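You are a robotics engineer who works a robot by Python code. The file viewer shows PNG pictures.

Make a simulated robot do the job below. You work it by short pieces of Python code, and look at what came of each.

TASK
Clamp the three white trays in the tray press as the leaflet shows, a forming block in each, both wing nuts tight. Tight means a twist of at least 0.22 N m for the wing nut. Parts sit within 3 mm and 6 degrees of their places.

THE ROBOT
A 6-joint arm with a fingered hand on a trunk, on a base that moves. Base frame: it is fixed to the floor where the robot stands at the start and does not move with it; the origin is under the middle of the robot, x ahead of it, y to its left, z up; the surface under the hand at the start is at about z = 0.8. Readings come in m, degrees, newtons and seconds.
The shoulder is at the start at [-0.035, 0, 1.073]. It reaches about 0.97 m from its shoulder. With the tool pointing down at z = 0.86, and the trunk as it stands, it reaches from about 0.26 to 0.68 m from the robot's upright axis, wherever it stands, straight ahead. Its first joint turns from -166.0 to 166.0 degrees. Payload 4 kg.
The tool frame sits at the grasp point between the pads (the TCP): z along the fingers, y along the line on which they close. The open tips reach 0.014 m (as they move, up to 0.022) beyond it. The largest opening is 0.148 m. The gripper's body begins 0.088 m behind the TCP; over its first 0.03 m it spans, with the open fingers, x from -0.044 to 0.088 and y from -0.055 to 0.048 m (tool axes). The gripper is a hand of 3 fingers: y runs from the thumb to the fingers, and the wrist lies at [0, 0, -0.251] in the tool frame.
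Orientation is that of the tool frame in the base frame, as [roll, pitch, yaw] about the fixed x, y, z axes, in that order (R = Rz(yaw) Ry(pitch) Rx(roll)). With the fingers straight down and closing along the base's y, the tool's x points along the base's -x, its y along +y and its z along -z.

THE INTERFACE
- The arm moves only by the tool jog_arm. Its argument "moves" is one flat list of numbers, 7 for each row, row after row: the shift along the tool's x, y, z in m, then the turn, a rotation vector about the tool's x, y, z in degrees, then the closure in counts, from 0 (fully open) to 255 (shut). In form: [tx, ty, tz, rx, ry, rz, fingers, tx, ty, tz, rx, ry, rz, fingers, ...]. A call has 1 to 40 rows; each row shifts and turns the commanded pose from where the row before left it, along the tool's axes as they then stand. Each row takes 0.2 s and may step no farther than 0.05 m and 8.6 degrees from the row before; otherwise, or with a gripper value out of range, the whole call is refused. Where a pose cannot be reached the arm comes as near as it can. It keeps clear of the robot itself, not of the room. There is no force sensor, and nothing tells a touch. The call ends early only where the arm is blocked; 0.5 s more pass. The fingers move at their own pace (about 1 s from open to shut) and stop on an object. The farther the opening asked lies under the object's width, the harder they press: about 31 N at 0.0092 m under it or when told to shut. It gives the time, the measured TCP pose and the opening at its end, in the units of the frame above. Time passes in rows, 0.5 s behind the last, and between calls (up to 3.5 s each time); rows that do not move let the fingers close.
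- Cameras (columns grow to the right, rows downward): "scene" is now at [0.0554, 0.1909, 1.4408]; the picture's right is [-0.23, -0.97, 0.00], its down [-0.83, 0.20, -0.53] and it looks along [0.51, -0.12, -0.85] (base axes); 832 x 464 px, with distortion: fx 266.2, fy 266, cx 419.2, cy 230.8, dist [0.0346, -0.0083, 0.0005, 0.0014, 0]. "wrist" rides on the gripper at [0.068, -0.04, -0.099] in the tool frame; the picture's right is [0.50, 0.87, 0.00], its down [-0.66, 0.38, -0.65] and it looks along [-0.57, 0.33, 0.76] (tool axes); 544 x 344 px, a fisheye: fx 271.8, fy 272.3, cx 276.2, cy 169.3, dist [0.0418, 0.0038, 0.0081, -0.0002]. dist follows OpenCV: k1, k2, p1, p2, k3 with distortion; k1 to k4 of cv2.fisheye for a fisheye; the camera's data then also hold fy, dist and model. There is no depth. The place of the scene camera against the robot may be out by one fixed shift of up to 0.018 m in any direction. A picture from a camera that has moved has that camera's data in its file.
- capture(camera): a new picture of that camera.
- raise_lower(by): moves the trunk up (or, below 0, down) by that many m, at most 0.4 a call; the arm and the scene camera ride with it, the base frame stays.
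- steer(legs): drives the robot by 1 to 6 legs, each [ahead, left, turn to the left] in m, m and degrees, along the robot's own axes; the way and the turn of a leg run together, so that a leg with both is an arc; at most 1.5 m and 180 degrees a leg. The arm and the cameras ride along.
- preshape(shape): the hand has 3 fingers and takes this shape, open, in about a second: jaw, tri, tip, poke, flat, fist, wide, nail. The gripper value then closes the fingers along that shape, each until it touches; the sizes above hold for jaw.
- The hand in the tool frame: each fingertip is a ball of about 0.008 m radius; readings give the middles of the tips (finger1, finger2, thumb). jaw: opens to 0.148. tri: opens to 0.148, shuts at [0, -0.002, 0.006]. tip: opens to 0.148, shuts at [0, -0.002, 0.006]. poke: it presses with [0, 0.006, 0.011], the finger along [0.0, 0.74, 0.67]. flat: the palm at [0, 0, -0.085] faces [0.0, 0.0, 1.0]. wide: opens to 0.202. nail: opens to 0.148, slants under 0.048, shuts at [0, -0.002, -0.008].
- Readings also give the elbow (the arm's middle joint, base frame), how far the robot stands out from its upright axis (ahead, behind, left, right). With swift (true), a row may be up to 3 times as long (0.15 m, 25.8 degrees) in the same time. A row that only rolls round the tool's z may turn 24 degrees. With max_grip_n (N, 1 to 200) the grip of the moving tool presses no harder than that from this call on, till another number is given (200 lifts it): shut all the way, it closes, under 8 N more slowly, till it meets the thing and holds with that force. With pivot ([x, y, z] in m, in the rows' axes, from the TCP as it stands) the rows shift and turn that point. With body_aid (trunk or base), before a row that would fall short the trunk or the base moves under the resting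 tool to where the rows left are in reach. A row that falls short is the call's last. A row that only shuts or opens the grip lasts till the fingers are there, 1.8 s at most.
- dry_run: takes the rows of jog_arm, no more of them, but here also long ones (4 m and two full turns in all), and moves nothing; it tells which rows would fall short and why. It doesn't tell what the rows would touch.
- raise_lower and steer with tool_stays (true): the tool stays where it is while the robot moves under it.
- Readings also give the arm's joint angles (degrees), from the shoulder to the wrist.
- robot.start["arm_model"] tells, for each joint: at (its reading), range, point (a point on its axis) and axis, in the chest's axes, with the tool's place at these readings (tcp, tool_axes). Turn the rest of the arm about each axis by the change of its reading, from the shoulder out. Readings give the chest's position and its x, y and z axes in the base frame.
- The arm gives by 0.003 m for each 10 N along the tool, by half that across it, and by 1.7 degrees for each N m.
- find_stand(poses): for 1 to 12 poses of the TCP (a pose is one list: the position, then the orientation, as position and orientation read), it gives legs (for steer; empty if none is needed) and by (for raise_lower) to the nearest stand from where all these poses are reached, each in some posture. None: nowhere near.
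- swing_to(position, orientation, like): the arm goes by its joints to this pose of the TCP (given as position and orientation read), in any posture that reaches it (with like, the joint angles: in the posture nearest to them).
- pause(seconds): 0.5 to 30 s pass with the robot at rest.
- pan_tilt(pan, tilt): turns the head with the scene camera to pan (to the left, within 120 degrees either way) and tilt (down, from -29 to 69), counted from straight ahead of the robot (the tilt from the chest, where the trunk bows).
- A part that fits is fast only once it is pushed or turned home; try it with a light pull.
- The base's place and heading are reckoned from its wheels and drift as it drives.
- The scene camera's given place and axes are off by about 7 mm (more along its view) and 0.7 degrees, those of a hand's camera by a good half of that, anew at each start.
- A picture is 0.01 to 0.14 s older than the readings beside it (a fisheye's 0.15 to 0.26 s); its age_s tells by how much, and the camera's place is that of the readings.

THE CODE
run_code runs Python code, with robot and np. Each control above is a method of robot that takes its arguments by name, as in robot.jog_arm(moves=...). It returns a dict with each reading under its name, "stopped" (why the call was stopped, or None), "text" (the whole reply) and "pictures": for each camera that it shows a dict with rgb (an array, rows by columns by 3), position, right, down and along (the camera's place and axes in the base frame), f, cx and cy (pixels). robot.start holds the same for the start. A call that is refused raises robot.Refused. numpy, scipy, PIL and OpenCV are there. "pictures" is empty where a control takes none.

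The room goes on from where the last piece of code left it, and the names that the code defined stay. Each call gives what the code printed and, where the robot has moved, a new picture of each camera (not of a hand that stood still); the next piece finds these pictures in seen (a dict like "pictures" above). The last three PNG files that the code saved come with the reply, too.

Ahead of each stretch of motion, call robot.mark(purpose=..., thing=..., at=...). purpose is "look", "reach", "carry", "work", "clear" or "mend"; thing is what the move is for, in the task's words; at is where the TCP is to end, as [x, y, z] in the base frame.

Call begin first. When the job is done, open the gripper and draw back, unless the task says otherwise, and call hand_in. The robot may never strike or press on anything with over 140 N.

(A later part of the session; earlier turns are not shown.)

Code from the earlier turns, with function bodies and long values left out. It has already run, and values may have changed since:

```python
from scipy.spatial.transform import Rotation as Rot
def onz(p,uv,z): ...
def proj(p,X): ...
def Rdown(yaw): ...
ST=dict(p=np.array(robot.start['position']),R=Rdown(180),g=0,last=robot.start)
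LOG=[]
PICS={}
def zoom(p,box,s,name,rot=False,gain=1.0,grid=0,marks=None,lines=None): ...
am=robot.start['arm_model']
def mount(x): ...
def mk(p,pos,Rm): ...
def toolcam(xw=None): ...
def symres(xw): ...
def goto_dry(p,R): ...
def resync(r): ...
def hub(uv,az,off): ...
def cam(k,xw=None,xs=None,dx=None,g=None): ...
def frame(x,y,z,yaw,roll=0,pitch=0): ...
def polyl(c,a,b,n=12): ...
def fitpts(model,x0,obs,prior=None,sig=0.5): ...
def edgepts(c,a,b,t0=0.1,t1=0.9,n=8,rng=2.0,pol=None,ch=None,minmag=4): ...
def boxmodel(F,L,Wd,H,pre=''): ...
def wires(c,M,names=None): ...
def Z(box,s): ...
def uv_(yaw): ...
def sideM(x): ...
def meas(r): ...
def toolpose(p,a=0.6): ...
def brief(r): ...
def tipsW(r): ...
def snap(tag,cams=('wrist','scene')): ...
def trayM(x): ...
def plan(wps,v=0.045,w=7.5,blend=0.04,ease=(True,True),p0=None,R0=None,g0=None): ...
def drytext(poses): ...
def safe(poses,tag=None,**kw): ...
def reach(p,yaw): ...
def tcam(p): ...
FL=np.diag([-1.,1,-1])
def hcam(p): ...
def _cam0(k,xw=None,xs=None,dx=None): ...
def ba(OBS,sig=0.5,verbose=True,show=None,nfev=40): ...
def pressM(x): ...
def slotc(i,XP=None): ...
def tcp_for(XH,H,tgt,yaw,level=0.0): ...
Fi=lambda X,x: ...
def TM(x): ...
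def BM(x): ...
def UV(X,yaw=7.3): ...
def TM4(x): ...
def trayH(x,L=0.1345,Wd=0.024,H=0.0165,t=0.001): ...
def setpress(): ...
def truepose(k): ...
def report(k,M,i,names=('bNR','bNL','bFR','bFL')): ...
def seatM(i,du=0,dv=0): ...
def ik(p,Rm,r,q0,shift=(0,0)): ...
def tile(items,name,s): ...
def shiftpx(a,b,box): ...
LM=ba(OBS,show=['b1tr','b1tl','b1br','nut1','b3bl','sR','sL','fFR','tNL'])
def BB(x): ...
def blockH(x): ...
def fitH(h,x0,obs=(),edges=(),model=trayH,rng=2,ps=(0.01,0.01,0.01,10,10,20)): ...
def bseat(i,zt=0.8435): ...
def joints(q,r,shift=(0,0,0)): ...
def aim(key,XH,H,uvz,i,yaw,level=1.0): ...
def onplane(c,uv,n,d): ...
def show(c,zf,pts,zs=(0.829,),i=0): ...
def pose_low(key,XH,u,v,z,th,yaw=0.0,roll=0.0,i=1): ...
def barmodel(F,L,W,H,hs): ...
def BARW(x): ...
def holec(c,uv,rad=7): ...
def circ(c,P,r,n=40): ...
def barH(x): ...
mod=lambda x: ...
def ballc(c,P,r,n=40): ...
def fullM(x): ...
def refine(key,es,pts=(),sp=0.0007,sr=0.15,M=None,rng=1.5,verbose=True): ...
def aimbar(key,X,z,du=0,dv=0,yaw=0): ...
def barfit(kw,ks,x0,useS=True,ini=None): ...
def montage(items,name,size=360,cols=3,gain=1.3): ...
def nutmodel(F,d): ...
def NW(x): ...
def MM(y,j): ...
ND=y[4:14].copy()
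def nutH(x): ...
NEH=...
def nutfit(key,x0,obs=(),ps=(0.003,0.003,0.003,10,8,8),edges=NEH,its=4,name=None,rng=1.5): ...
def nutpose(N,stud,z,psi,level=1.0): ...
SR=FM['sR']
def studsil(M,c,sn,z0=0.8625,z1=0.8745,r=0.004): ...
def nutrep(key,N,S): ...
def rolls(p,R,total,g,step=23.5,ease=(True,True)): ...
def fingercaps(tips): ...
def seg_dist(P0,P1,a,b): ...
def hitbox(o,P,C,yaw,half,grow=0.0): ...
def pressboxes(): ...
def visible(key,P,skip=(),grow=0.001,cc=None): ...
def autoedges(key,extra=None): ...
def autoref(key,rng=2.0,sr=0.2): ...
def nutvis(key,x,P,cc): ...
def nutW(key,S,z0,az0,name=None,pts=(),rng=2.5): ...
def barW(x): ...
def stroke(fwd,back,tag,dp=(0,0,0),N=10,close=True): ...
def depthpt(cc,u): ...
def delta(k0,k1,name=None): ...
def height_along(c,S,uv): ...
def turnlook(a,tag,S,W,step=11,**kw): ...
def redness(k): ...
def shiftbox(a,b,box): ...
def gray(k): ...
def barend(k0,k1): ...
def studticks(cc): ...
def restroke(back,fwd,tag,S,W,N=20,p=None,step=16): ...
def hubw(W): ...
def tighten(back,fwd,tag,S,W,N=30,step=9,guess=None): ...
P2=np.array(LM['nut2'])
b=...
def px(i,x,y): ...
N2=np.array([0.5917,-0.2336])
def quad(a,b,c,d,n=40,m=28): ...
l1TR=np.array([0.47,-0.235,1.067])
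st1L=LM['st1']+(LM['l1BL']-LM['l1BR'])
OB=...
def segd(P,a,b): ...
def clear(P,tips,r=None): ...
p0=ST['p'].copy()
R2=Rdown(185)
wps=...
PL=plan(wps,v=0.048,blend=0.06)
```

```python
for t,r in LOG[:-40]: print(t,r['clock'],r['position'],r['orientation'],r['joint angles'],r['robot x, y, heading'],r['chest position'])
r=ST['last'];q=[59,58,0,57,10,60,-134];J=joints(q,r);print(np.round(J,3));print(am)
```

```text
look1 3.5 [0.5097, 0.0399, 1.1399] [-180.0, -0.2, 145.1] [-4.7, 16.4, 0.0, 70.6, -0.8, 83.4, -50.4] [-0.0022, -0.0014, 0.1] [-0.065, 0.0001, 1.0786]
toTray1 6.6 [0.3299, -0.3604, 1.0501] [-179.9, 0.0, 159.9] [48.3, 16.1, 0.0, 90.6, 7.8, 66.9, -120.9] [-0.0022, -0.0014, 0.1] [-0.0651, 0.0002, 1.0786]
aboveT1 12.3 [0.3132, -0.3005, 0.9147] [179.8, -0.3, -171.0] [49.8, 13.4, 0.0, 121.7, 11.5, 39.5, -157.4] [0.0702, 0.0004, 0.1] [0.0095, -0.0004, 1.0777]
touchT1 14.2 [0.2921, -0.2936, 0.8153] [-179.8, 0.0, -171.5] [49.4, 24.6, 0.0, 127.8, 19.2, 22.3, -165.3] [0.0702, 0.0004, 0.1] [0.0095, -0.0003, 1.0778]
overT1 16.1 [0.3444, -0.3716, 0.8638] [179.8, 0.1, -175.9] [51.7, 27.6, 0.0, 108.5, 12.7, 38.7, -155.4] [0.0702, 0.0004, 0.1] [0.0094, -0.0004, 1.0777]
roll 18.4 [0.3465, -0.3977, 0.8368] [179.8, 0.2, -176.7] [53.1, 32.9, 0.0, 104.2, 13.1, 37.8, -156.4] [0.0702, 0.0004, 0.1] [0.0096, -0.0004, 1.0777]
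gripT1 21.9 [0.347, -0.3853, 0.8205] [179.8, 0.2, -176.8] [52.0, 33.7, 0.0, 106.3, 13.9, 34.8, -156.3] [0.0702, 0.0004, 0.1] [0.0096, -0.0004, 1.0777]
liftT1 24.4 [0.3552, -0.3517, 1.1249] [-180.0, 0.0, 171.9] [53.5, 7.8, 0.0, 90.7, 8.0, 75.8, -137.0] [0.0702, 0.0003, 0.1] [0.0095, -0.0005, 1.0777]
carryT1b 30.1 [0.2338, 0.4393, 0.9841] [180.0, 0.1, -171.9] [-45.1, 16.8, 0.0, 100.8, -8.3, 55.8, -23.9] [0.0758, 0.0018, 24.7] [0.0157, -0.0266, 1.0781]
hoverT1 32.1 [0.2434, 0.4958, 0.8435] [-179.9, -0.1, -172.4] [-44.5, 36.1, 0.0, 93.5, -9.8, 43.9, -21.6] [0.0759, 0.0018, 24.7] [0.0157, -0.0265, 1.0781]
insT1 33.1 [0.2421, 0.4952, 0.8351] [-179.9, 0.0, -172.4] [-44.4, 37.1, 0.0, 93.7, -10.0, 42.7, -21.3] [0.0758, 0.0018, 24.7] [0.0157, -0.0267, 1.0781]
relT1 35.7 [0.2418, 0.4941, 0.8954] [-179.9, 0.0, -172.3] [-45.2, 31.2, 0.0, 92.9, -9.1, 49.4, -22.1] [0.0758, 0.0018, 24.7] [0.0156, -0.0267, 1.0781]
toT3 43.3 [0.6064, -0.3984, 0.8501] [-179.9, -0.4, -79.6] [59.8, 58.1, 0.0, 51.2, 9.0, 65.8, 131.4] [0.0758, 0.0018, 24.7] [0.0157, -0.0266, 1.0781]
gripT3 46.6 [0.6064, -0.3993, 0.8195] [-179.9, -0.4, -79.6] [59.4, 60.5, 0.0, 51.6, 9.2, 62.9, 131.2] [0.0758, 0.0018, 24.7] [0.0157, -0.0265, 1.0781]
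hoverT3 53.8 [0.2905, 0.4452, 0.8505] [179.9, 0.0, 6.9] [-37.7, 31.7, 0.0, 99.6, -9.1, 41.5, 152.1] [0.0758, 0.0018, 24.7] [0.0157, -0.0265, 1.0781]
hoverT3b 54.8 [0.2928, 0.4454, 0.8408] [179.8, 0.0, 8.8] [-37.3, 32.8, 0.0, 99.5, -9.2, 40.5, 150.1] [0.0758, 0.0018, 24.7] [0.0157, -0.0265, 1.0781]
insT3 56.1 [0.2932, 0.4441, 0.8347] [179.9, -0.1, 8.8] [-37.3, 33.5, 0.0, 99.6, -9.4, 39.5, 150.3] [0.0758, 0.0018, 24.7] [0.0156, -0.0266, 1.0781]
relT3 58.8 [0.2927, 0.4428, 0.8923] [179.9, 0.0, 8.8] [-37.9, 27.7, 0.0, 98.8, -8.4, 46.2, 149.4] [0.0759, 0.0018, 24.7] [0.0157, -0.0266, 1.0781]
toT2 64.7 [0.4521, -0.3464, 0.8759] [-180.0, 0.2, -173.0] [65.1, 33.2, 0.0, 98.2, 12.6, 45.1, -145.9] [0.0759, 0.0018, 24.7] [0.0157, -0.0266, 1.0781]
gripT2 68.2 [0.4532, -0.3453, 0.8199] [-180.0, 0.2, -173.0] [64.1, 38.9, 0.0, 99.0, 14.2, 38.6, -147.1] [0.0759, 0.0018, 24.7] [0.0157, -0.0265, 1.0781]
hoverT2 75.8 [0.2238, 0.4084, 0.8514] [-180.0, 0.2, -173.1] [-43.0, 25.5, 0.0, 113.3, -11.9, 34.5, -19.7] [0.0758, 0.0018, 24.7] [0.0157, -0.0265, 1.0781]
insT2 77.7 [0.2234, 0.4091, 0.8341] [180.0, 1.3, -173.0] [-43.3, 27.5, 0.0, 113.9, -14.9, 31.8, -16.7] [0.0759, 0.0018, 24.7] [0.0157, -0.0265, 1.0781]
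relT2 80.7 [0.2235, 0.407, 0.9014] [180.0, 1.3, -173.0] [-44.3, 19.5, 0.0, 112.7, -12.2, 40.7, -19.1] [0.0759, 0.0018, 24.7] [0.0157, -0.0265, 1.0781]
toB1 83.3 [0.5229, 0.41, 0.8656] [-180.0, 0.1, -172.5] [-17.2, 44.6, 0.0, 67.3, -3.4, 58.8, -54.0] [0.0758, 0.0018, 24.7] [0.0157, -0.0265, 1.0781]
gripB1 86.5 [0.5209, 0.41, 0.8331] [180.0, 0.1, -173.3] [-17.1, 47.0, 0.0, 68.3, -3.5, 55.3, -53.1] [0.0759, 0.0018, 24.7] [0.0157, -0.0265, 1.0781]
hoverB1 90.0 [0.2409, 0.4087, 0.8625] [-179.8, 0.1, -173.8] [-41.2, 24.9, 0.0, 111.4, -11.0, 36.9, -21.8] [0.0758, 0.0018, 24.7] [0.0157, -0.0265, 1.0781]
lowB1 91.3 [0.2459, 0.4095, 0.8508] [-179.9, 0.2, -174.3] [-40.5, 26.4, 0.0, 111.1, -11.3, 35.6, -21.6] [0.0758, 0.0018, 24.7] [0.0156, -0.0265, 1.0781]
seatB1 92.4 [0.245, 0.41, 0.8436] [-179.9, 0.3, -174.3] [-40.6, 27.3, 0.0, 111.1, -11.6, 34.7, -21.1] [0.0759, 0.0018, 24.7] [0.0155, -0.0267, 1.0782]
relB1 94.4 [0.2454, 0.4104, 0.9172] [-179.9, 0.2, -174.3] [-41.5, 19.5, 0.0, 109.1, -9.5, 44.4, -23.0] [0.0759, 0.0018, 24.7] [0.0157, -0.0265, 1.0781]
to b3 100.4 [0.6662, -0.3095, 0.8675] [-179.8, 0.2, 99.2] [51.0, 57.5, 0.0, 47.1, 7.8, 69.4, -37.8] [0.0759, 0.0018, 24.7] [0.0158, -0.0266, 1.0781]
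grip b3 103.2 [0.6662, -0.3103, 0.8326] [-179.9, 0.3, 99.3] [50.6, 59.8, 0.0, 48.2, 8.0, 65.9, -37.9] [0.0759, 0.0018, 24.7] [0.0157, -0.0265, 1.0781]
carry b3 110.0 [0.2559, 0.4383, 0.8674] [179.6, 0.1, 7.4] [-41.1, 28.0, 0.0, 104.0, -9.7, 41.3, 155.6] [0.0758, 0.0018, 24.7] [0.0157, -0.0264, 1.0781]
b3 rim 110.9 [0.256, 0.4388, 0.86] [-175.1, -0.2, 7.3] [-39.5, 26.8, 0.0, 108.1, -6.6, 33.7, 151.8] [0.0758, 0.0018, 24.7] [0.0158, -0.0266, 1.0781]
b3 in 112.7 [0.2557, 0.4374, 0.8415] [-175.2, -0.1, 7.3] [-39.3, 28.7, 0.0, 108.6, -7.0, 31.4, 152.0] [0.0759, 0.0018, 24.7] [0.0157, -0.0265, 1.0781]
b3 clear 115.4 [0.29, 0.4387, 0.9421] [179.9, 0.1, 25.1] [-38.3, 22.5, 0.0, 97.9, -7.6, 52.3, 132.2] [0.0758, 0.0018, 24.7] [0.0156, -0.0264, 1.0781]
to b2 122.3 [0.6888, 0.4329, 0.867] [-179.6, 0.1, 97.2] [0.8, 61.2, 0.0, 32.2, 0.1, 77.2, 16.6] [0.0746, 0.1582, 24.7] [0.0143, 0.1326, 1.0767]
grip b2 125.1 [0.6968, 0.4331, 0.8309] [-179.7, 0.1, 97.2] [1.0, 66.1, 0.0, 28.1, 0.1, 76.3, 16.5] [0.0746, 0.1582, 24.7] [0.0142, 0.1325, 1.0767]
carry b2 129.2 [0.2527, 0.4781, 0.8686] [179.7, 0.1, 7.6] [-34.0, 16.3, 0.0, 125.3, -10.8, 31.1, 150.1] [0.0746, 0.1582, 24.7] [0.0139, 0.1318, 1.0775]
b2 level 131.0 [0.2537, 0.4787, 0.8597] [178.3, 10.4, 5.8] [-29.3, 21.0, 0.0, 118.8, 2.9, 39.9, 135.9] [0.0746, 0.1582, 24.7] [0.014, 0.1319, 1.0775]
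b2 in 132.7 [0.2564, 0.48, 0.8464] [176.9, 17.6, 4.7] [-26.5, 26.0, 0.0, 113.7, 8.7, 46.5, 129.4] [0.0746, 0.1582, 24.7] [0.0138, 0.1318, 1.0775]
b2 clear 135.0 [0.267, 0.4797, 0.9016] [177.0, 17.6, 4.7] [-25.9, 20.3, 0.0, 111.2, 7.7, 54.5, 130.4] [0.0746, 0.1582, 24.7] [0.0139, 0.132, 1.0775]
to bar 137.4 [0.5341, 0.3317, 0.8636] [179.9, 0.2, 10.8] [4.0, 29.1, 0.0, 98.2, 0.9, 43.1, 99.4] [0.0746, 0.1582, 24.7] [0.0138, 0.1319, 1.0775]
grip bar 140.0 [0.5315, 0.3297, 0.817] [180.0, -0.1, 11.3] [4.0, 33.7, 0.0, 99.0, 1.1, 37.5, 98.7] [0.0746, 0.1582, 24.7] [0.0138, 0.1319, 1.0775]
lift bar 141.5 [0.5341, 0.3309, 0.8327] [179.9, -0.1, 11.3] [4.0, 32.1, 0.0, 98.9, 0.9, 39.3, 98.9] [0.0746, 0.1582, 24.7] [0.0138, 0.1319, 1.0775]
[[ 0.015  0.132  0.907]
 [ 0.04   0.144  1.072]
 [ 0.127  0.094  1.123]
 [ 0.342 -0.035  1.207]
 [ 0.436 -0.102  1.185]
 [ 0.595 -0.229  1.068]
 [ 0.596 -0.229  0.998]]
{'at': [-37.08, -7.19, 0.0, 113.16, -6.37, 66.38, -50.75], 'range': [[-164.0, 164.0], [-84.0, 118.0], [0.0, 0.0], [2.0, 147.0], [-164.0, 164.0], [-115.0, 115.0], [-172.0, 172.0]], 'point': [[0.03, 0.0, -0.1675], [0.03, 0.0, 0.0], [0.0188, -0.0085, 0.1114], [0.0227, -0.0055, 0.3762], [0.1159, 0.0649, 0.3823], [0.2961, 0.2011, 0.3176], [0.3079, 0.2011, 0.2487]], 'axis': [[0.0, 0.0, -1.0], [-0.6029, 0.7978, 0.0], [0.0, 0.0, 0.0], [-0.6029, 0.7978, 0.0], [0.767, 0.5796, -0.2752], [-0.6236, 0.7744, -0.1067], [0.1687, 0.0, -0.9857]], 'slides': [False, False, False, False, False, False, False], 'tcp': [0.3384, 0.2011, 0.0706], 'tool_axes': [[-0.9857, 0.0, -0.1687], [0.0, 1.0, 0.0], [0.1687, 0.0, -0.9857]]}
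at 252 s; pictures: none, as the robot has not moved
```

```python
def shifted(dx):
    r=dict(ST['last']);r['chest position']=list(np.array(r['chest position'])+dx);return r
tips=np.array(ST['last']['fingertips'])
for dx in [(0,0,0),(0,0,0.085),(0,-0.08,0),(0,-0.12,0),(0,-0.156,0)]:
    r=shifted(np.array(dx));print(dx)
    clear([(np.r_[N2,0.8146],R2,140)],tips,r)
    print('  high',ik(np.array([0.592,-0.265,1.11]),R2,r,[55,50,0,40,10,80,-130]),'stud',ik(np.r_[SR[:2],0.875],Rdown(-74),r,[-20,10,0,120,-5,40,-150]))
ps=[[0.592,-0.265,1.11,180,0,-175],[N2[0],N2[1],0.8146,180,0,-175],[SR[0],SR[1],0.875,180,0,-74]]
print(robot.find_stand(poses=[[float(x) for x in p] for p in ps])['text'])
```

```text
(0, 0, 0)
{('body', 'L1s'): (np.float64(0.049), 0), ('body', 'L2'): (np.float64(0.024), 0), ('cam', 'L1s'): (np.float64(0.035), 0), ('fing', 'L1s'): (np.float64(0.019), 0), ('fing', 'L2'): (np.float64(0.031), 0), ('fing', 'cube'): (np.float64(0.055), 0), ('fore', 'L1'): (np.float64(0.009), 0), ('fore', 'L1s'): (np.float64(0.009), 0)} last q [  59.   58.   57.   10.   60. -134.] 0.0
  high (array([  65.,   57.,   12.,    9.,  103., -133.]), 3.2) stud (array([ -17.,    5.,  142.,   -7.,   24., -148.]), 0.0)
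(0, 0, 0.085)
{('body', 'L1s'): (np.float64(0.049), 0), ('body', 'L2'): (np.float64(0.024), 0), ('cam', 'L1s'): (np.float64(0.035), 0), ('fing', 'L1s'): (np.float64(0.019), 0), ('fing', 'L2'): (np.float64(0.031), 0), ('fing', 'cube'): (np.float64(0.055), 0), ('fore', 'L1'): (np.float64(0.02), 0), ('fore', 'L1s'): (np.float64(0.02), 0)} last q [  58.   67.   55.   10.   54. -134.] 0.0
  high (array([  64.,   55.,   29.,    9.,   92., -134.]), 0.0) stud (array([ -16.,   21.,  142.,  -19.,    8., -136.]), 0.0)
(0, -0.08, 0)
{('body', 'L1s'): (np.float64(0.049), 0), ('body', 'L2'): (np.float64(0.024), 0), ('cam', 'L1s'): (np.float64(0.035), 0), ('fing', 'L1s'): (np.float64(0.019), 0), ('fing', 'L2'): (np.float64(0.031), 0), ('fing', 'cube'): (np.float64(0.055), 0), ('fore', 'L1'): (np.float64(0.021), 0), ('fore', 'L1s'): (np.float64(0.021), 0)} last q [  53.   50.   72.   10.   52. -129.] 0.0
  high (array([  60.,   42.,   39.,    8.,   94., -129.]), 0.0) stud (array([ -27.,   11.,  131.,   -9.,   29., -137.]), 0.0)
(0, -0.12, 0)
{('body', 'L1s'): (np.float64(0.049), 0), ('body', 'L2'): (np.float64(0.024), 0), ('cam', 'L1s'): (np.float64(0.035), 0), ('fing', 'L1s'): (np.float64(0.019), 0), ('fing', 'L2'): (np.float64(0.031), 0), ('fing', 'cube'): (np.float64(0.055), 0), ('fore', 'L1'): (np.float64(0.024), 0), ('fore', 'L1s'): (np.float64(0.024), 0)} last q [  50.   47.   78.   10.   49. -126.] 0.0
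  high (array([  57.,   36.,   49.,    8.,   90., -126.]), 0.0) stud (array([ -31.,   15.,  126.,   -9.,   32., -133.]), 0.0)
(0, -0.156, 0)
{('body', 'L1s'): (np.float64(0.049), 0), ('body', 'L2'): (np.float64(0.024), 0), ('cam', 'L1s'): (np.float64(0.035), 0), ('fing', 'L1s'): (np.float64(0.019), 0), ('fing', 'L2'): (np.float64(0.031), 0), ('fing', 'cube'): (np.float64(0.055), 0), ('fore', 'L1'): (np.float64(0.025), 0), ('fore', 'L1s'): (np.float64(0.025), 0)} last q [  47.   45.   82.   10.   47. -123.] 0.0
  high (array([  54.,   32.,   56.,    8.,   87., -124.]), 0.0) stud (array([ -34.,   18.,  120.,  -10.,   34., -130.]), 0.0)
legs: [[-0.075, -0.225, 0.0]]
by: 0.0
at 252 s; pictures: scene, wrist
```

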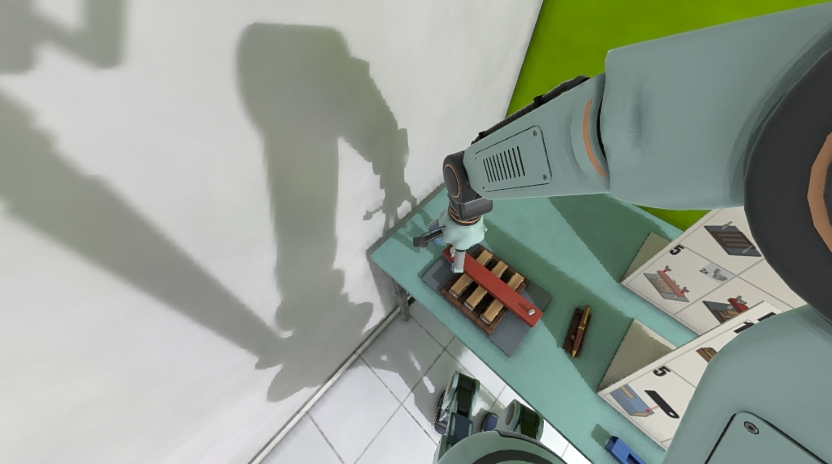

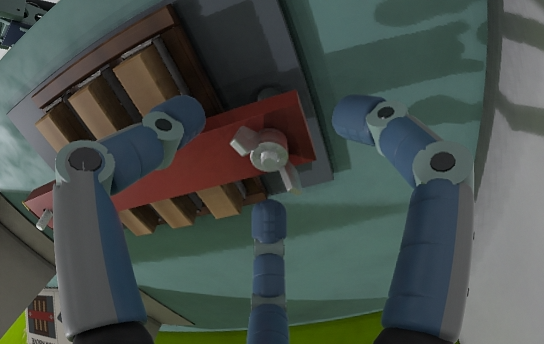

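```python
for t,r in LOG:
    if t in('gripT3','gripT2','grip b3'):
        print(t);clear([(np.array(r['position']),Rot.from_euler('xyz',r['orientation'],degrees=True),0)],np.array(r['fingertips']),r)
r=ST['last'];J=joints(r['joint angles'],r);cs=cam('88_s');E=J[3];Wc=J[5];d=(Wc-E)/np.linalg.norm(Wc-E);lat=np.cross([0,0,1],d);lat/=np.linalg.norm(lat);up=np.cross(d,lat)
L=[proj(cs,np.linspace(E,Wc,20))]+[proj(cs,np.linspace(E,Wc,20)+up*a+lat*b_) for a in(-0.055,) for b_ in (0.04,0,-0.04)]
zoom(cs,(400,0,832,300),2.6,'a.png',lines=L)
print(np.round(J,3),r['elbow'])
cs=cam('27_s') if '27_s' in PICS else None
for k in PICS:
    if k.endswith('_s'): print(k,np.round(PICS[k]['tcp'],2) if 'tcp' in PICS[k] else '',end='; ')
```

```text
gripT3
{('fing', 'tab'): (np.float64(0.052), 0), ('fore', 'L1'): (np.float64(0.032), 0), ('fore', 'L1s'): (np.float64(0.032), 0)} last q [ 59.  61.  52.   9.  63. 131.] 0.0
gripT2
{('body', 'L1'): (np.float64(0.057), 0), ('body', 'tab'): (np.float64(0.015), 0), ('fing', 'tab'): (np.float64(-0.003), 0), ('fore', 'L1'): (np.float64(0.047), 0), ('fore', 'L1s'): (np.float64(0.047), 0)} last q [  64.   39.   99.   14.   39. -147.] 0.0
grip b3
{('fing', 'cube'): (np.float64(0.043), 0), ('fore', 'L1'): (np.float64(0.027), 0), ('fore', 'L1s'): (np.float64(0.027), 0)} last q [ 51.  60.  47.   8.  66. -38.] 0.0
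[[0.015 0.132 0.907]
 [0.04  0.144 1.072]
 [0.074 0.188 1.17 ]
 [0.165 0.32  1.381]
 [0.202 0.409 1.314]
 [0.246 0.542 1.126]
 [0.246 0.543 1.056]] [0.1673, 0.3217, 1.3793]
0_s ; 1_s ; 2_s [0.51 0.04 1.14]; 3_s [ 0.33 -0.36  1.05]; 4_s [ 0.33 -0.36  1.05]; 5_s [ 0.31 -0.3   0.91]; 6_s [ 0.29 -0.29  0.82]; 7_s [ 0.34 -0.37  0.86]; 8_s [ 0.35 -0.4   0.84]; 9_s [ 0.35 -0.39  0.82]; 11_s [ 0.48 -0.2   1.13]; 12_s [0.23 0.44 0.98]; 13_s [0.24 0.5  0.84]; 15_s [0.24 0.49 0.9 ]; 16_s [ 0.61 -0.4   0.85]; 18_s [0.29 0.45 0.85]; 21_s [0.29 0.44 0.89]; 22_s [ 0.45 -0.35  0.88]; 24_s [0.22 0.41 0.85]; 26_s [0.22 0.41 0.9 ]; 27_s [0.52 0.41 0.87]; 29_s [0.24 0.41 0.86]; 32_s [0.25 0.41 0.92]; 33_s [ 0.67 -0.31  0.87]; 35_s [0.26 0.44 0.87]; 38_s [0.29 0.44 0.94]; 39_s [0.29 0.44 0.94]; 40_s [0.69 0.43 0.87]; 42_s [0.25 0.48 0.87]; 42b_s [0.25 0.48 0.87]; 43_s [0.25 0.48 0.87]; 44_s [0.25 0.48 0.86]; 45_s [0.26 0.48 0.85]; 46_s [0.53 0.33 0.86]; 47_s [0.53 0.33 0.82]; 48_s [0.53 0.33 0.83]; 53_s [0.27 0.45 0.9 ]; 54_s [0.27 0.44 0.89]; 55_s [0.27 0.44 0.88]; 56_s [0.27 0.44 0.86]; 57_s [0.44 0.42 0.86]; 60_s [0.25 0.54 0.91]; 61_s [0.25 0.54 0.88]; 64_s [0.25 0.54 0.88]; 65_s [0.24 0.54 0.87]; 74_s [0.25 0.54 0.87]; 75_s [0.25 0.54 0.87]; 76_s [0.24 0.54 0.87]; 77_s [0.25 0.54 0.87]; 78_s [0.24 0.54 0.87]; 79_s [0.25 0.54 0.87]; 80_s [0.24 0.54 0.88]; 81_s [0.24 0.54 0.87]; 82_s [0.24 0.54 0.87]; 83_s [0.24 0.54 0.87]; 84_s [0.24 0.54 0.87]; 85_s [0.25 0.54 0.87]; 86_s [0.25 0.54 0.87]; 88_s [0.25 0.54 0.87];
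at 252 s; pictures: a.png
```

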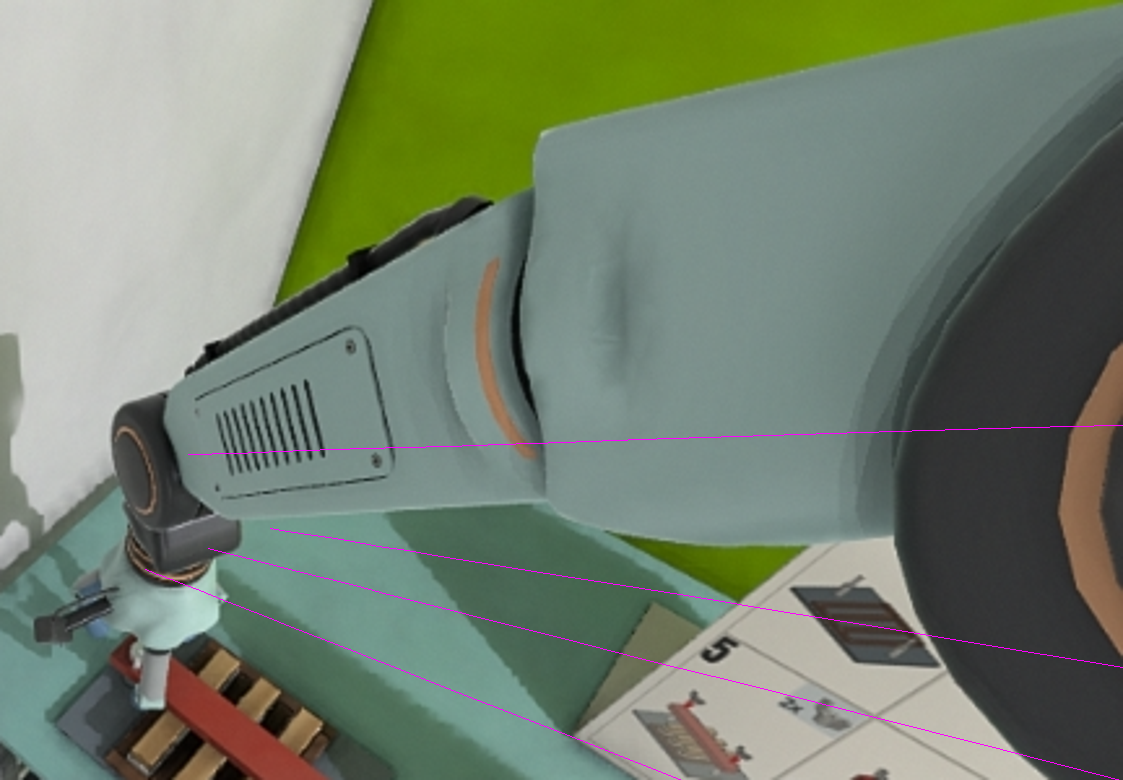

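```python
wps=[(p0+[0.003,-0.006,0.05],None,140,0.035),((0.375,0.225,1.125),Rdown(160),140),((0.47,-0.04,1.135),Rdown(175),140),((0.565,-0.205,1.105),R2,140),((0.59,-0.243,0.98),R2,140),((N2[0],N2[1],0.858),R2,140,0.03)]
PL=plan(wps,v=0.048,blend=0.06);print(len(PL));print(drytext(PL))
clear(PL,tips)
for p,Rm,g in PL: print(np.round(p,3),end=' ')
```

```text
28
every row is in reach
fingertips at the last pose, as now bent (base frame): [[0.557, -0.215, 0.852], [0.629, -0.21, 0.852], [0.599, -0.275, 0.852]]
{('body', 'L1s'): (np.float64(0.055), 27), ('body', 'L2'): (np.float64(0.034), 27), ('cam', 'L1'): (np.float64(0.051), 23), ('cam', 'L1s'): (np.float64(0.038), 27), ('fing', 'L1'): (np.float64(0.04), 21), ('fing', 'L1s'): (np.float64(0.026), 27), ('fing', 'L2'): (np.float64(0.024), 25), ('fore', 'L1'): (np.float64(0.037), 27), ('fore', 'L1s'): (np.float64(0.037), 27)} last q [  60.   55.   57.    9.   64. -134.] 0.0
[0.246 0.542 0.89 ] [0.251 0.532 0.921] [0.263 0.501 0.949] [0.278 0.464 0.973] [0.293 0.427 0.996] [0.308 0.39  1.02 ] [0.323 0.353 1.043] [0.338 0.316 1.067] [0.353 0.279 1.091] [0.368 0.24  1.111] [0.384 0.199 1.124] [0.4   0.155 1.128] [0.416 0.112 1.129] [0.431 0.068 1.131] [0.447 0.024 1.133] [ 0.464 -0.019  1.133] [ 0.483 -0.061  1.13 ] [ 0.505 -0.101  1.124] [ 0.528 -0.141  1.117] [ 0.55  -0.179  1.106] [ 0.569 -0.21   1.077] [ 0.579 -0.226  1.035] [ 0.586 -0.236  0.99 ] [ 0.589 -0.239  0.958] [ 0.591 -0.239  0.929] [ 0.591 -0.237  0.9  ] [ 0.592 -0.235  0.871] [ 0.592 -0.234  0.858]
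at 252 s; pictures: scene, wrist
```

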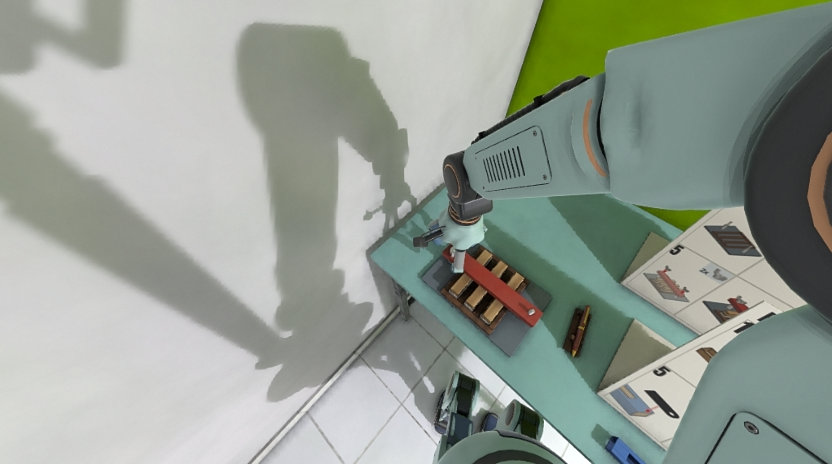

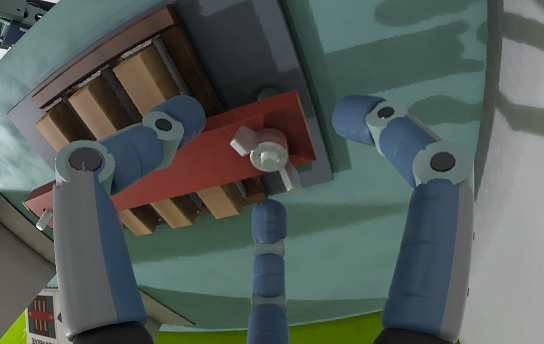

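```python
robot.mark(purpose='reach',thing='wing nut',at=[float(N2[0]),float(N2[1]),0.8146])
r=safe(PL+[PL[-1]],'to nut2')
snap('89')
X2=np.r_[N2,0.802,65.]
cc=cam('89_w');M=nutmodel(frame(*X2),ND);u=proj(cc,M['top']).astype(int)
zoom(cc,(u[0]-50,u[1]-50,u[0]+50,u[1]+50),9,'a.png',gain=1.3,lines=wires(cc,M,[n for n in M if np.ndim(M[n])==2]));print(u)
```

```text
t 257.7 stop None pos [ 0.5934 -0.2314  0.8574] ori [ 179.9    0.1 -174.7] open 0.0679 q [59.8, 54.7, 0.0, 57.0, 9.5, 63.7, -134.2]
   err mm [ 1.7  2.2 -0.6] deg [ 0.1 -0.1  0.3] tips [[0.0359, 0.022, 0.0062], [-0.0362, 0.02, 0.0057], [-0.0002, -0.0404, 0.0059]] chest [0.0132, 0.1319, 1.0775]
[268 111]
at 258 s; pictures: scene, wrist, a.png
```

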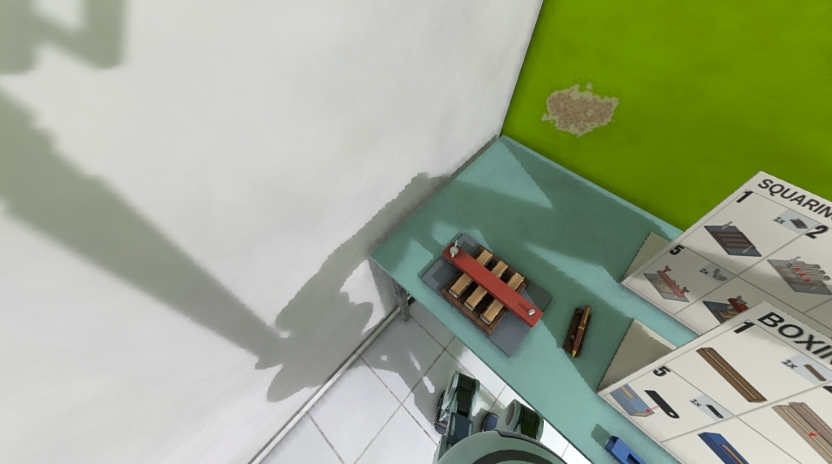

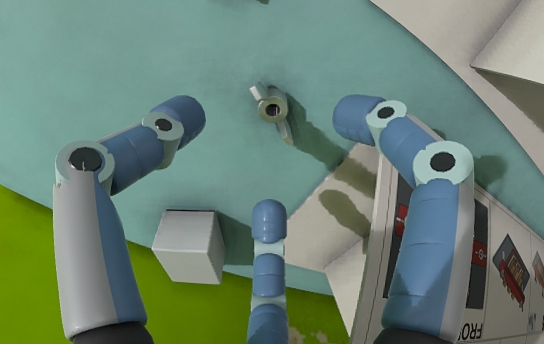

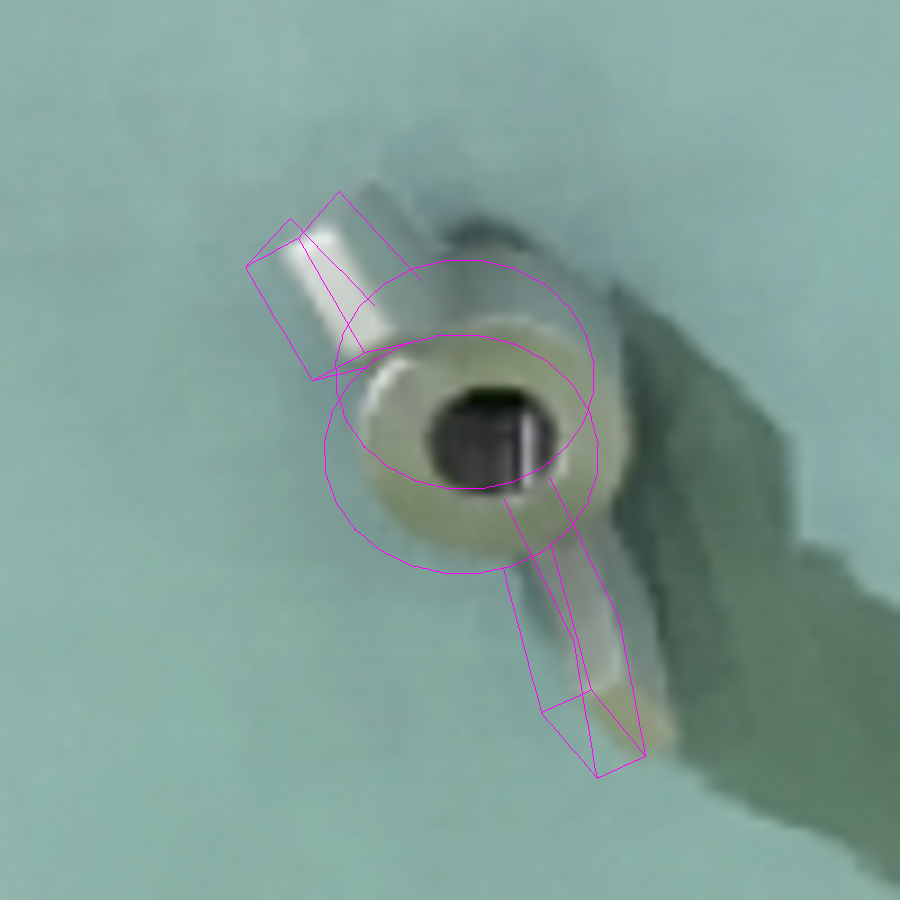

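```python
a=onz(cc,(u[0]-50+497/9-.5,u[1]-50+435/9-.5),0.8135);print(a)
def nutT(key,x,pr_sd=(0.003,0.003,0.0004,10),name=None,rng=2.0):
    cc=cam(key);mod=lambda x:nutmodel(frame(*x),ND);x=np.array(x,float);pr=(x.copy(),list(pr_sd))
    for it in range(4):
        M=mod(x);ob=[];used=[]
        for n,v in M.items():
            if np.ndim(v)!=2: continue
            for t in ((0.5,) if n[0]=='c' or n.endswith('x') else (0.3,0.7)):
                if nutvis(key,x,v[0]+(v[1]-v[0])*t,cc): used.append(n);ob+=[(cc,n,u) for u in edgepts(cc,*v,t0=t,t1=t,n=1,rng=rng if it<2 else 1.3)]
        x,sd,res=fitpts(mod,x,ob,prior=pr,sig=0.4)
    print(key,np.round(x,4),'sd',np.round(sd,4),'rms',np.sqrt((res[:-len(x)]**2).mean()).round(2),len(res)-len(x))
    if name: u=proj(cc,mod(x)['top']).astype(int);zoom(cc,(u[0]-55,u[1]-55,u[0]+55,u[1]+55),9,name,gain=1.3,lines=wires(cc,mod(x),set(used)))
    return x
X2=nutT('89_w',np.r_[a[:2],0.802,65.],name='a.png')
tp,tR=truepose('89_w');print('tcp',tp,'cmd',ST['p'],tR.as_euler('xyz',degrees=True), PICS['89_w']['tcp'])
```

```text
[ 0.589  -0.2326  0.8135]
89_w [ 0.5895 -0.2324  0.8019 65.5161] sd [0.0002 0.0001 0.0004 0.3083] rms 0.46 58
tcp [ 0.5927 -0.2323  0.8576] cmd [ 0.5917 -0.2336  0.858 ] [ 179.9114    0.1247 -174.6923] [ 0.5934 -0.2314  0.8574]
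at 258 s; pictures: a.png
```

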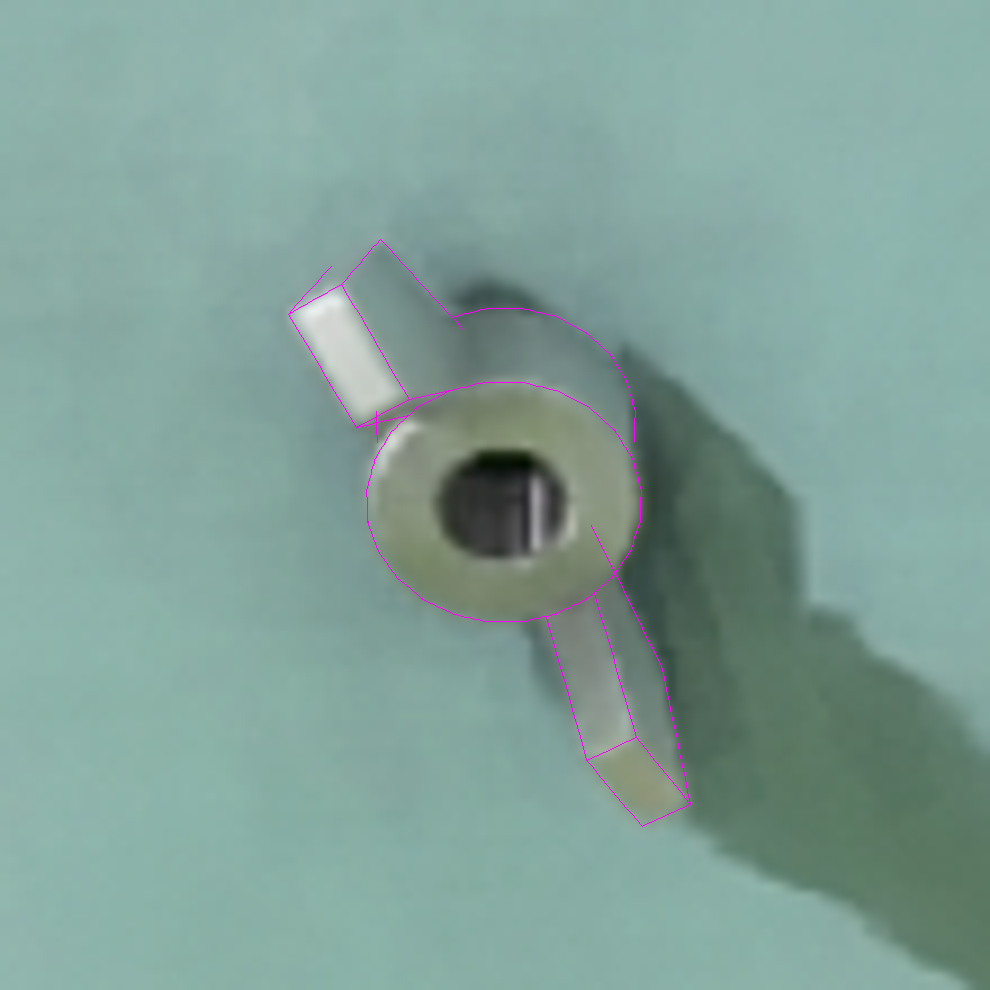

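```python
pg=np.array([X2[0]-0.0008,X2[1]-0.0008,0.8152]);R2=Rdown(185.5)
robot.mark(purpose='reach',thing='wing nut',at=[float(x) for x in pg])
P=plan([(pg+[0,0,0.015],R2,140),(pg,R2,140,0.012)],v=0.022,blend=0.005);P+=[P[-1]]+[(pg,R2,255)]*2
r=safe(P,'nut2 grip',max_grip_n=6)
snap('90',('wrist',))
X2b=nutT('90_w',X2,pr_sd=(0.003,0.003,0.001,10),name='a.png',rng=3)
zoom(PICS['90_w'],(203,97,333,227),7.5,'b.png',gain=1.3)
```

```text
t 261.5 stop None pos [ 0.5915 -0.2316  0.8148] ori [ 180.     0.2 -174.2] open 0.0121 q [59.4, 57.7, 0.0, 58.2, 9.8, 59.4, -135.1]
   err mm [ 2.8  1.6 -0.4] deg [ 0.  -0.2  0.3] tips [[0.0151, 0.0084, 0.0065], [-0.0136, 0.0073, 0.0063], [-0.0004, -0.0125, 0.0061]] chest [0.0133, 0.1318, 1.0775]
90_w [ 0.5885 -0.2309  0.8016 64.363 ] sd [0.0002 0.0002 0.0004 0.214 ] rms 0.35 35
at 261 s; pictures: scene, wrist, a.png, b.png
```

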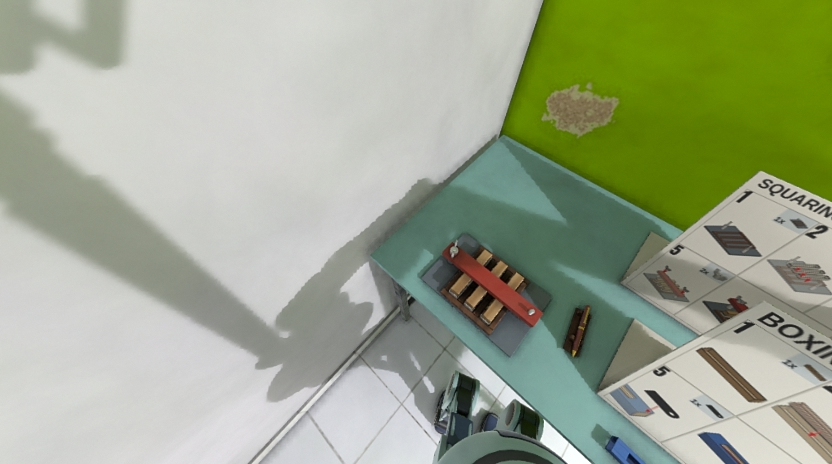

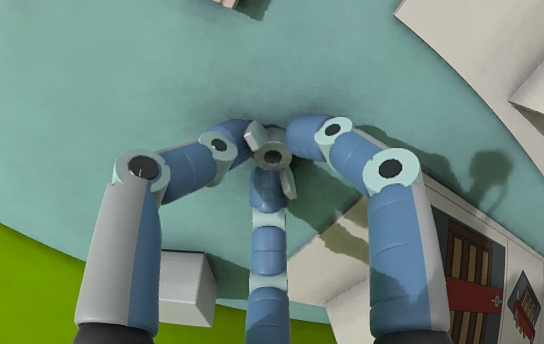

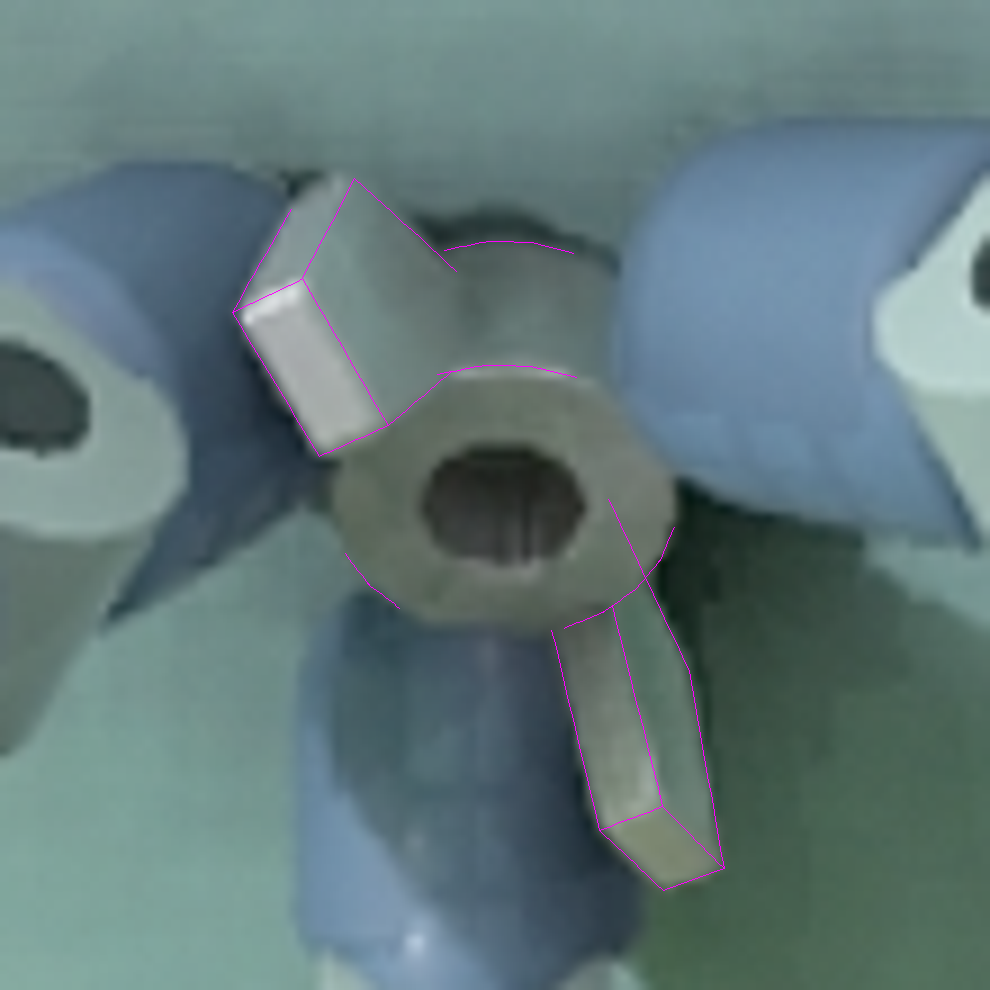

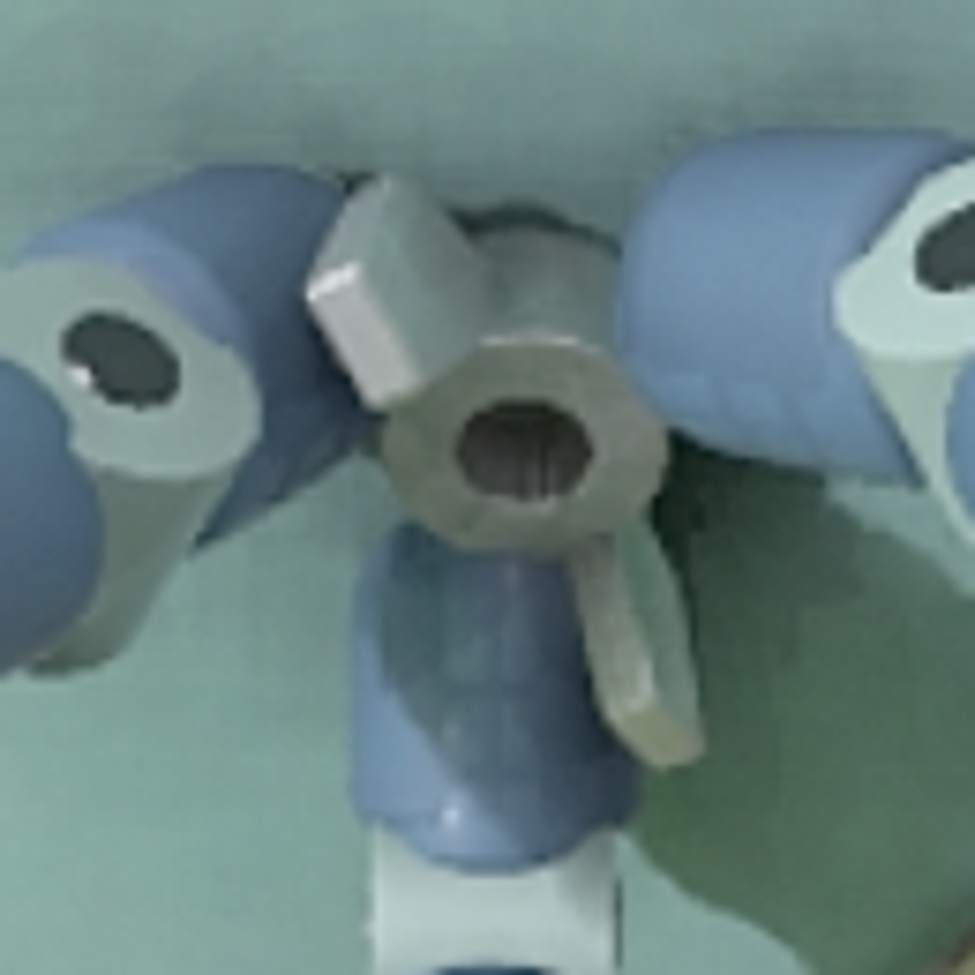

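```python
robot.mark(purpose='carry',thing='wing nut',at=[float(SR[0]),float(SR[1]),0.906])
P=[(pg+[0,0,z],R2,255) for z in (0.004,0.012,0.022,0.034,0.042)];P+=[P[-1]]
r=safe(P,'nut2 lift')
snap('91',('wrist',))
def nut6(key,x,pr_sd=(0.003,0.003,0.002,10,6,6),name=None,rng=2.5): return nutT(key,x,pr_sd,name,rng)
def inhand(key,x):
    tp,tR=truepose(key);RH=tR*Rot.from_matrix(FL);F=frame(*x);o=F([0,0,0]);Rm=np.array([F(e)-o for e in np.eye(3)]).T
    return RH.inv().apply(o-tp),RH.inv()*Rot.from_matrix(Rm)
def toworld(key,b,Ro):
    tp,tR=truepose(key);RH=tR*Rot.from_matrix(FL);e=(RH*Ro).as_euler('xyz',degrees=True);return np.r_[tp+RH.apply(b),e[2],e[0],e[1]]
b90,Ro90=inhand('90_w',np.r_[X2b,0,0]);print(b90*1000,Ro90.as_euler('xyz',degrees=True))
x=nut6('91_w',toworld('91_w',b90,Ro90),name='a.png');b91,Ro91=inhand('91_w',x);print(b91*1000,Ro91.as_euler('xyz',degrees=True))
```

```text
t 263.0 stop None pos [ 0.5917 -0.2328  0.8571] ori [-180.     0.2 -174.2] open 0.0129 q [60.0, 54.5, 0.0, 57.5, 9.5, 63.3, -134.9]
   err mm [ 2.9  0.4 -0.1] deg [ 0.  -0.2  0.3] tips [[0.0136, 0.0078, 0.0063], [-0.0136, 0.0073, 0.0063], [0.0006, -0.0124, 0.0063]] chest [0.0133, 0.1318, 1.0775]
[ -1.8121   1.4924 -13.3924] [ 0.1203  0.0766 58.586 ]
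91_w [ 0.5897 -0.2301  0.8439 62.094  -0.5245 -1.0336] sd [0.0004 0.0003 0.0005 0.2681 0.5611 0.4776] rms 0.36 31
[ -0.5038   2.8552 -13.2969] [-0.3897 -0.9543 56.3478]
at 263 s; pictures: scene, wrist, a.png
```

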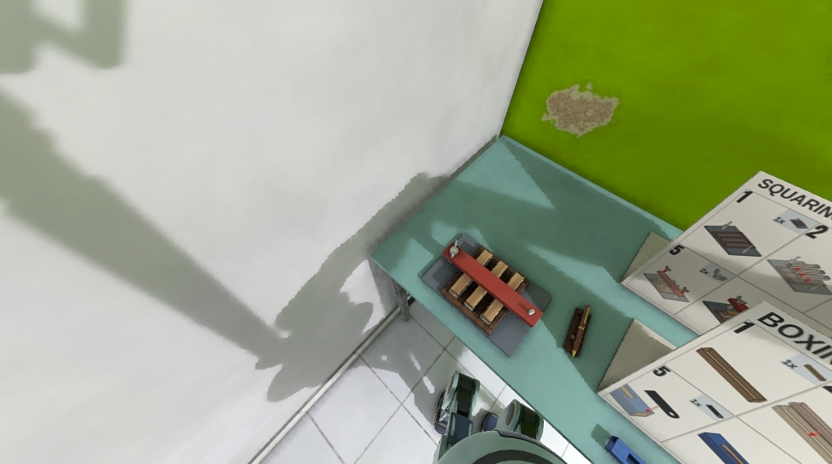

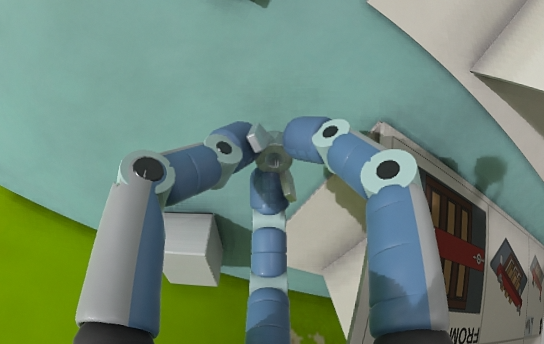

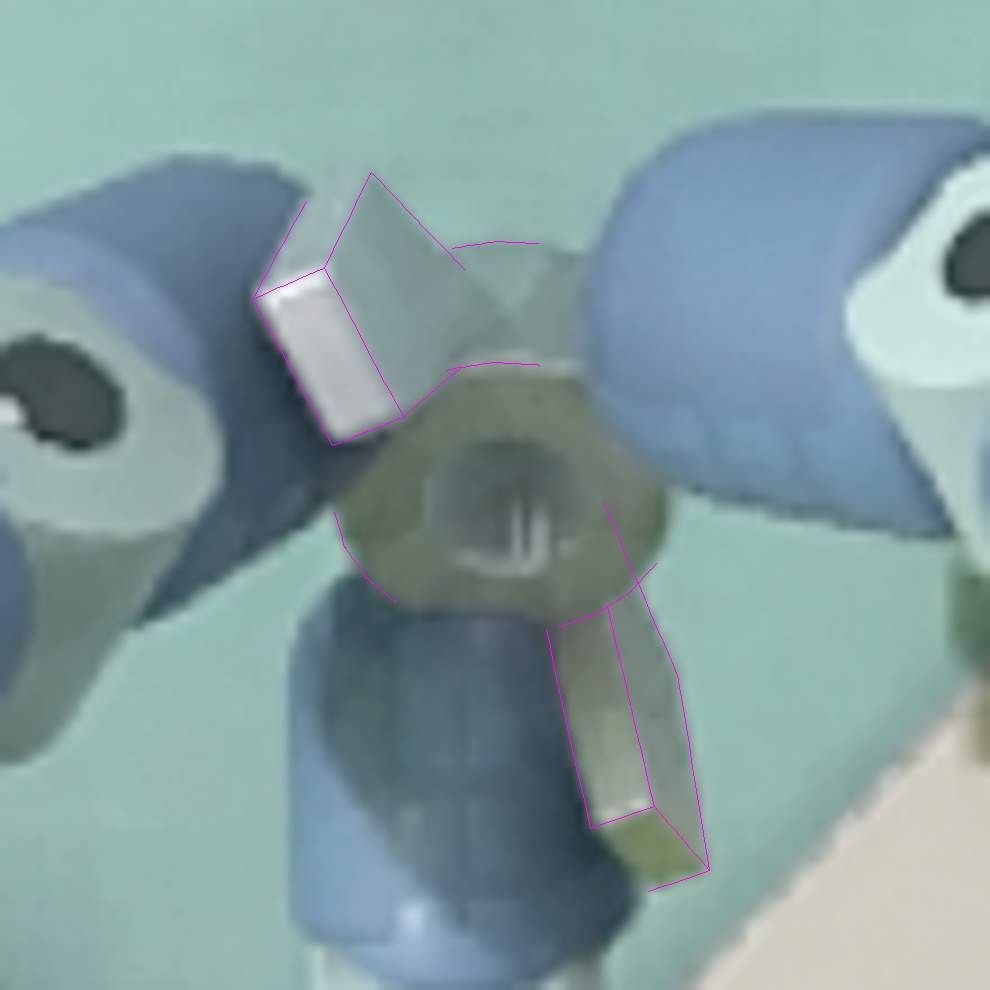

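```python
def hov(b,Ro,stud,z,psi):
    Rm=Rdown(psi);RH=Rm*Rot.from_matrix(FL);return np.r_[stud[:2],z]-RH.apply(b),Rm
ph,Rh=hov(b91,Ro91,SR,SR[2]+0.016,-62);print(ph)
wps=[((0.59,-0.243,0.98),R2,255),((0.565,-0.205,1.105),R2,255),((0.47,-0.04,1.135),Rdown(215),255),((0.37,0.215,1.125),Rdown(255),255),(ph+[0.003,-0.003,0.05],Rh,255),(ph,Rh,255,0.022)]
PL=plan(wps,v=0.045,blend=0.06);print(len(PL));print(drytext(PL))
clear(PL,np.array(ST['last']['fingertips']))
pl=np.r_[SR[:2],0.874]
T=PL[3::4]+[(pl,Rh,255)]+rolls(pl,Rh,325,255);print(len(T));print(drytext(T))
for p,Rm,g in PL: print(np.round(p,3),end=' ')
```

```text
[0.2717 0.3469 0.9056]
26
every row is in reach
fingertips at the last pose, as now bent (base frame): [[0.272, 0.33, 0.899], [0.26, 0.354, 0.899], [0.283, 0.352, 0.899]]
{('body', 'L1s'): (np.float64(0.055), 0), ('body', 'L2'): (np.float64(0.042), 0), ('cam', 'L1'): (np.float64(0.05), 2), ('cam', 'L1s'): (np.float64(0.04), 0), ('fing', 'L1'): (np.float64(0.047), 13), ('fing', 'L1s'): (np.float64(0.041), 0), ('fing', 'L2'): (np.float64(0.03), 0), ('fore', 'L1'): (np.float64(0.051), 0), ('fore', 'L1s'): (np.float64(0.051), 0)} last q [ -17.    0.  140.   -6.   31. -161.] 0.0
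22
every row is in reach
fingertips at the last pose, as now bent (base frame): [[0.279, 0.331, 0.868], [0.256, 0.344, 0.868], [0.276, 0.355, 0.868]]
[ 0.589 -0.235  0.877] [ 0.589 -0.238  0.92 ] [ 0.588 -0.239  0.964] [ 0.584 -0.233  1.007] [ 0.576 -0.222  1.048] [ 0.565 -0.204  1.085] [ 0.547 -0.174  1.108] [ 0.526 -0.137  1.117] [ 0.504 -0.1    1.124] [ 0.483 -0.062  1.13 ] [ 0.464 -0.023  1.133] [0.448 0.017 1.133] [0.432 0.058 1.131] [0.416 0.098 1.13 ] [0.4   0.139 1.128] [0.384 0.179 1.125] [0.366 0.215 1.112] [0.351 0.241 1.09 ] [0.335 0.263 1.062] [0.319 0.285 1.034] [0.302 0.306 1.005] [0.288 0.326 0.978] [0.279 0.338 0.956] [0.274 0.345 0.936] [0.272 0.346 0.915] [0.272 0.347 0.906]
at 263 s; pictures: scene, wrist
```

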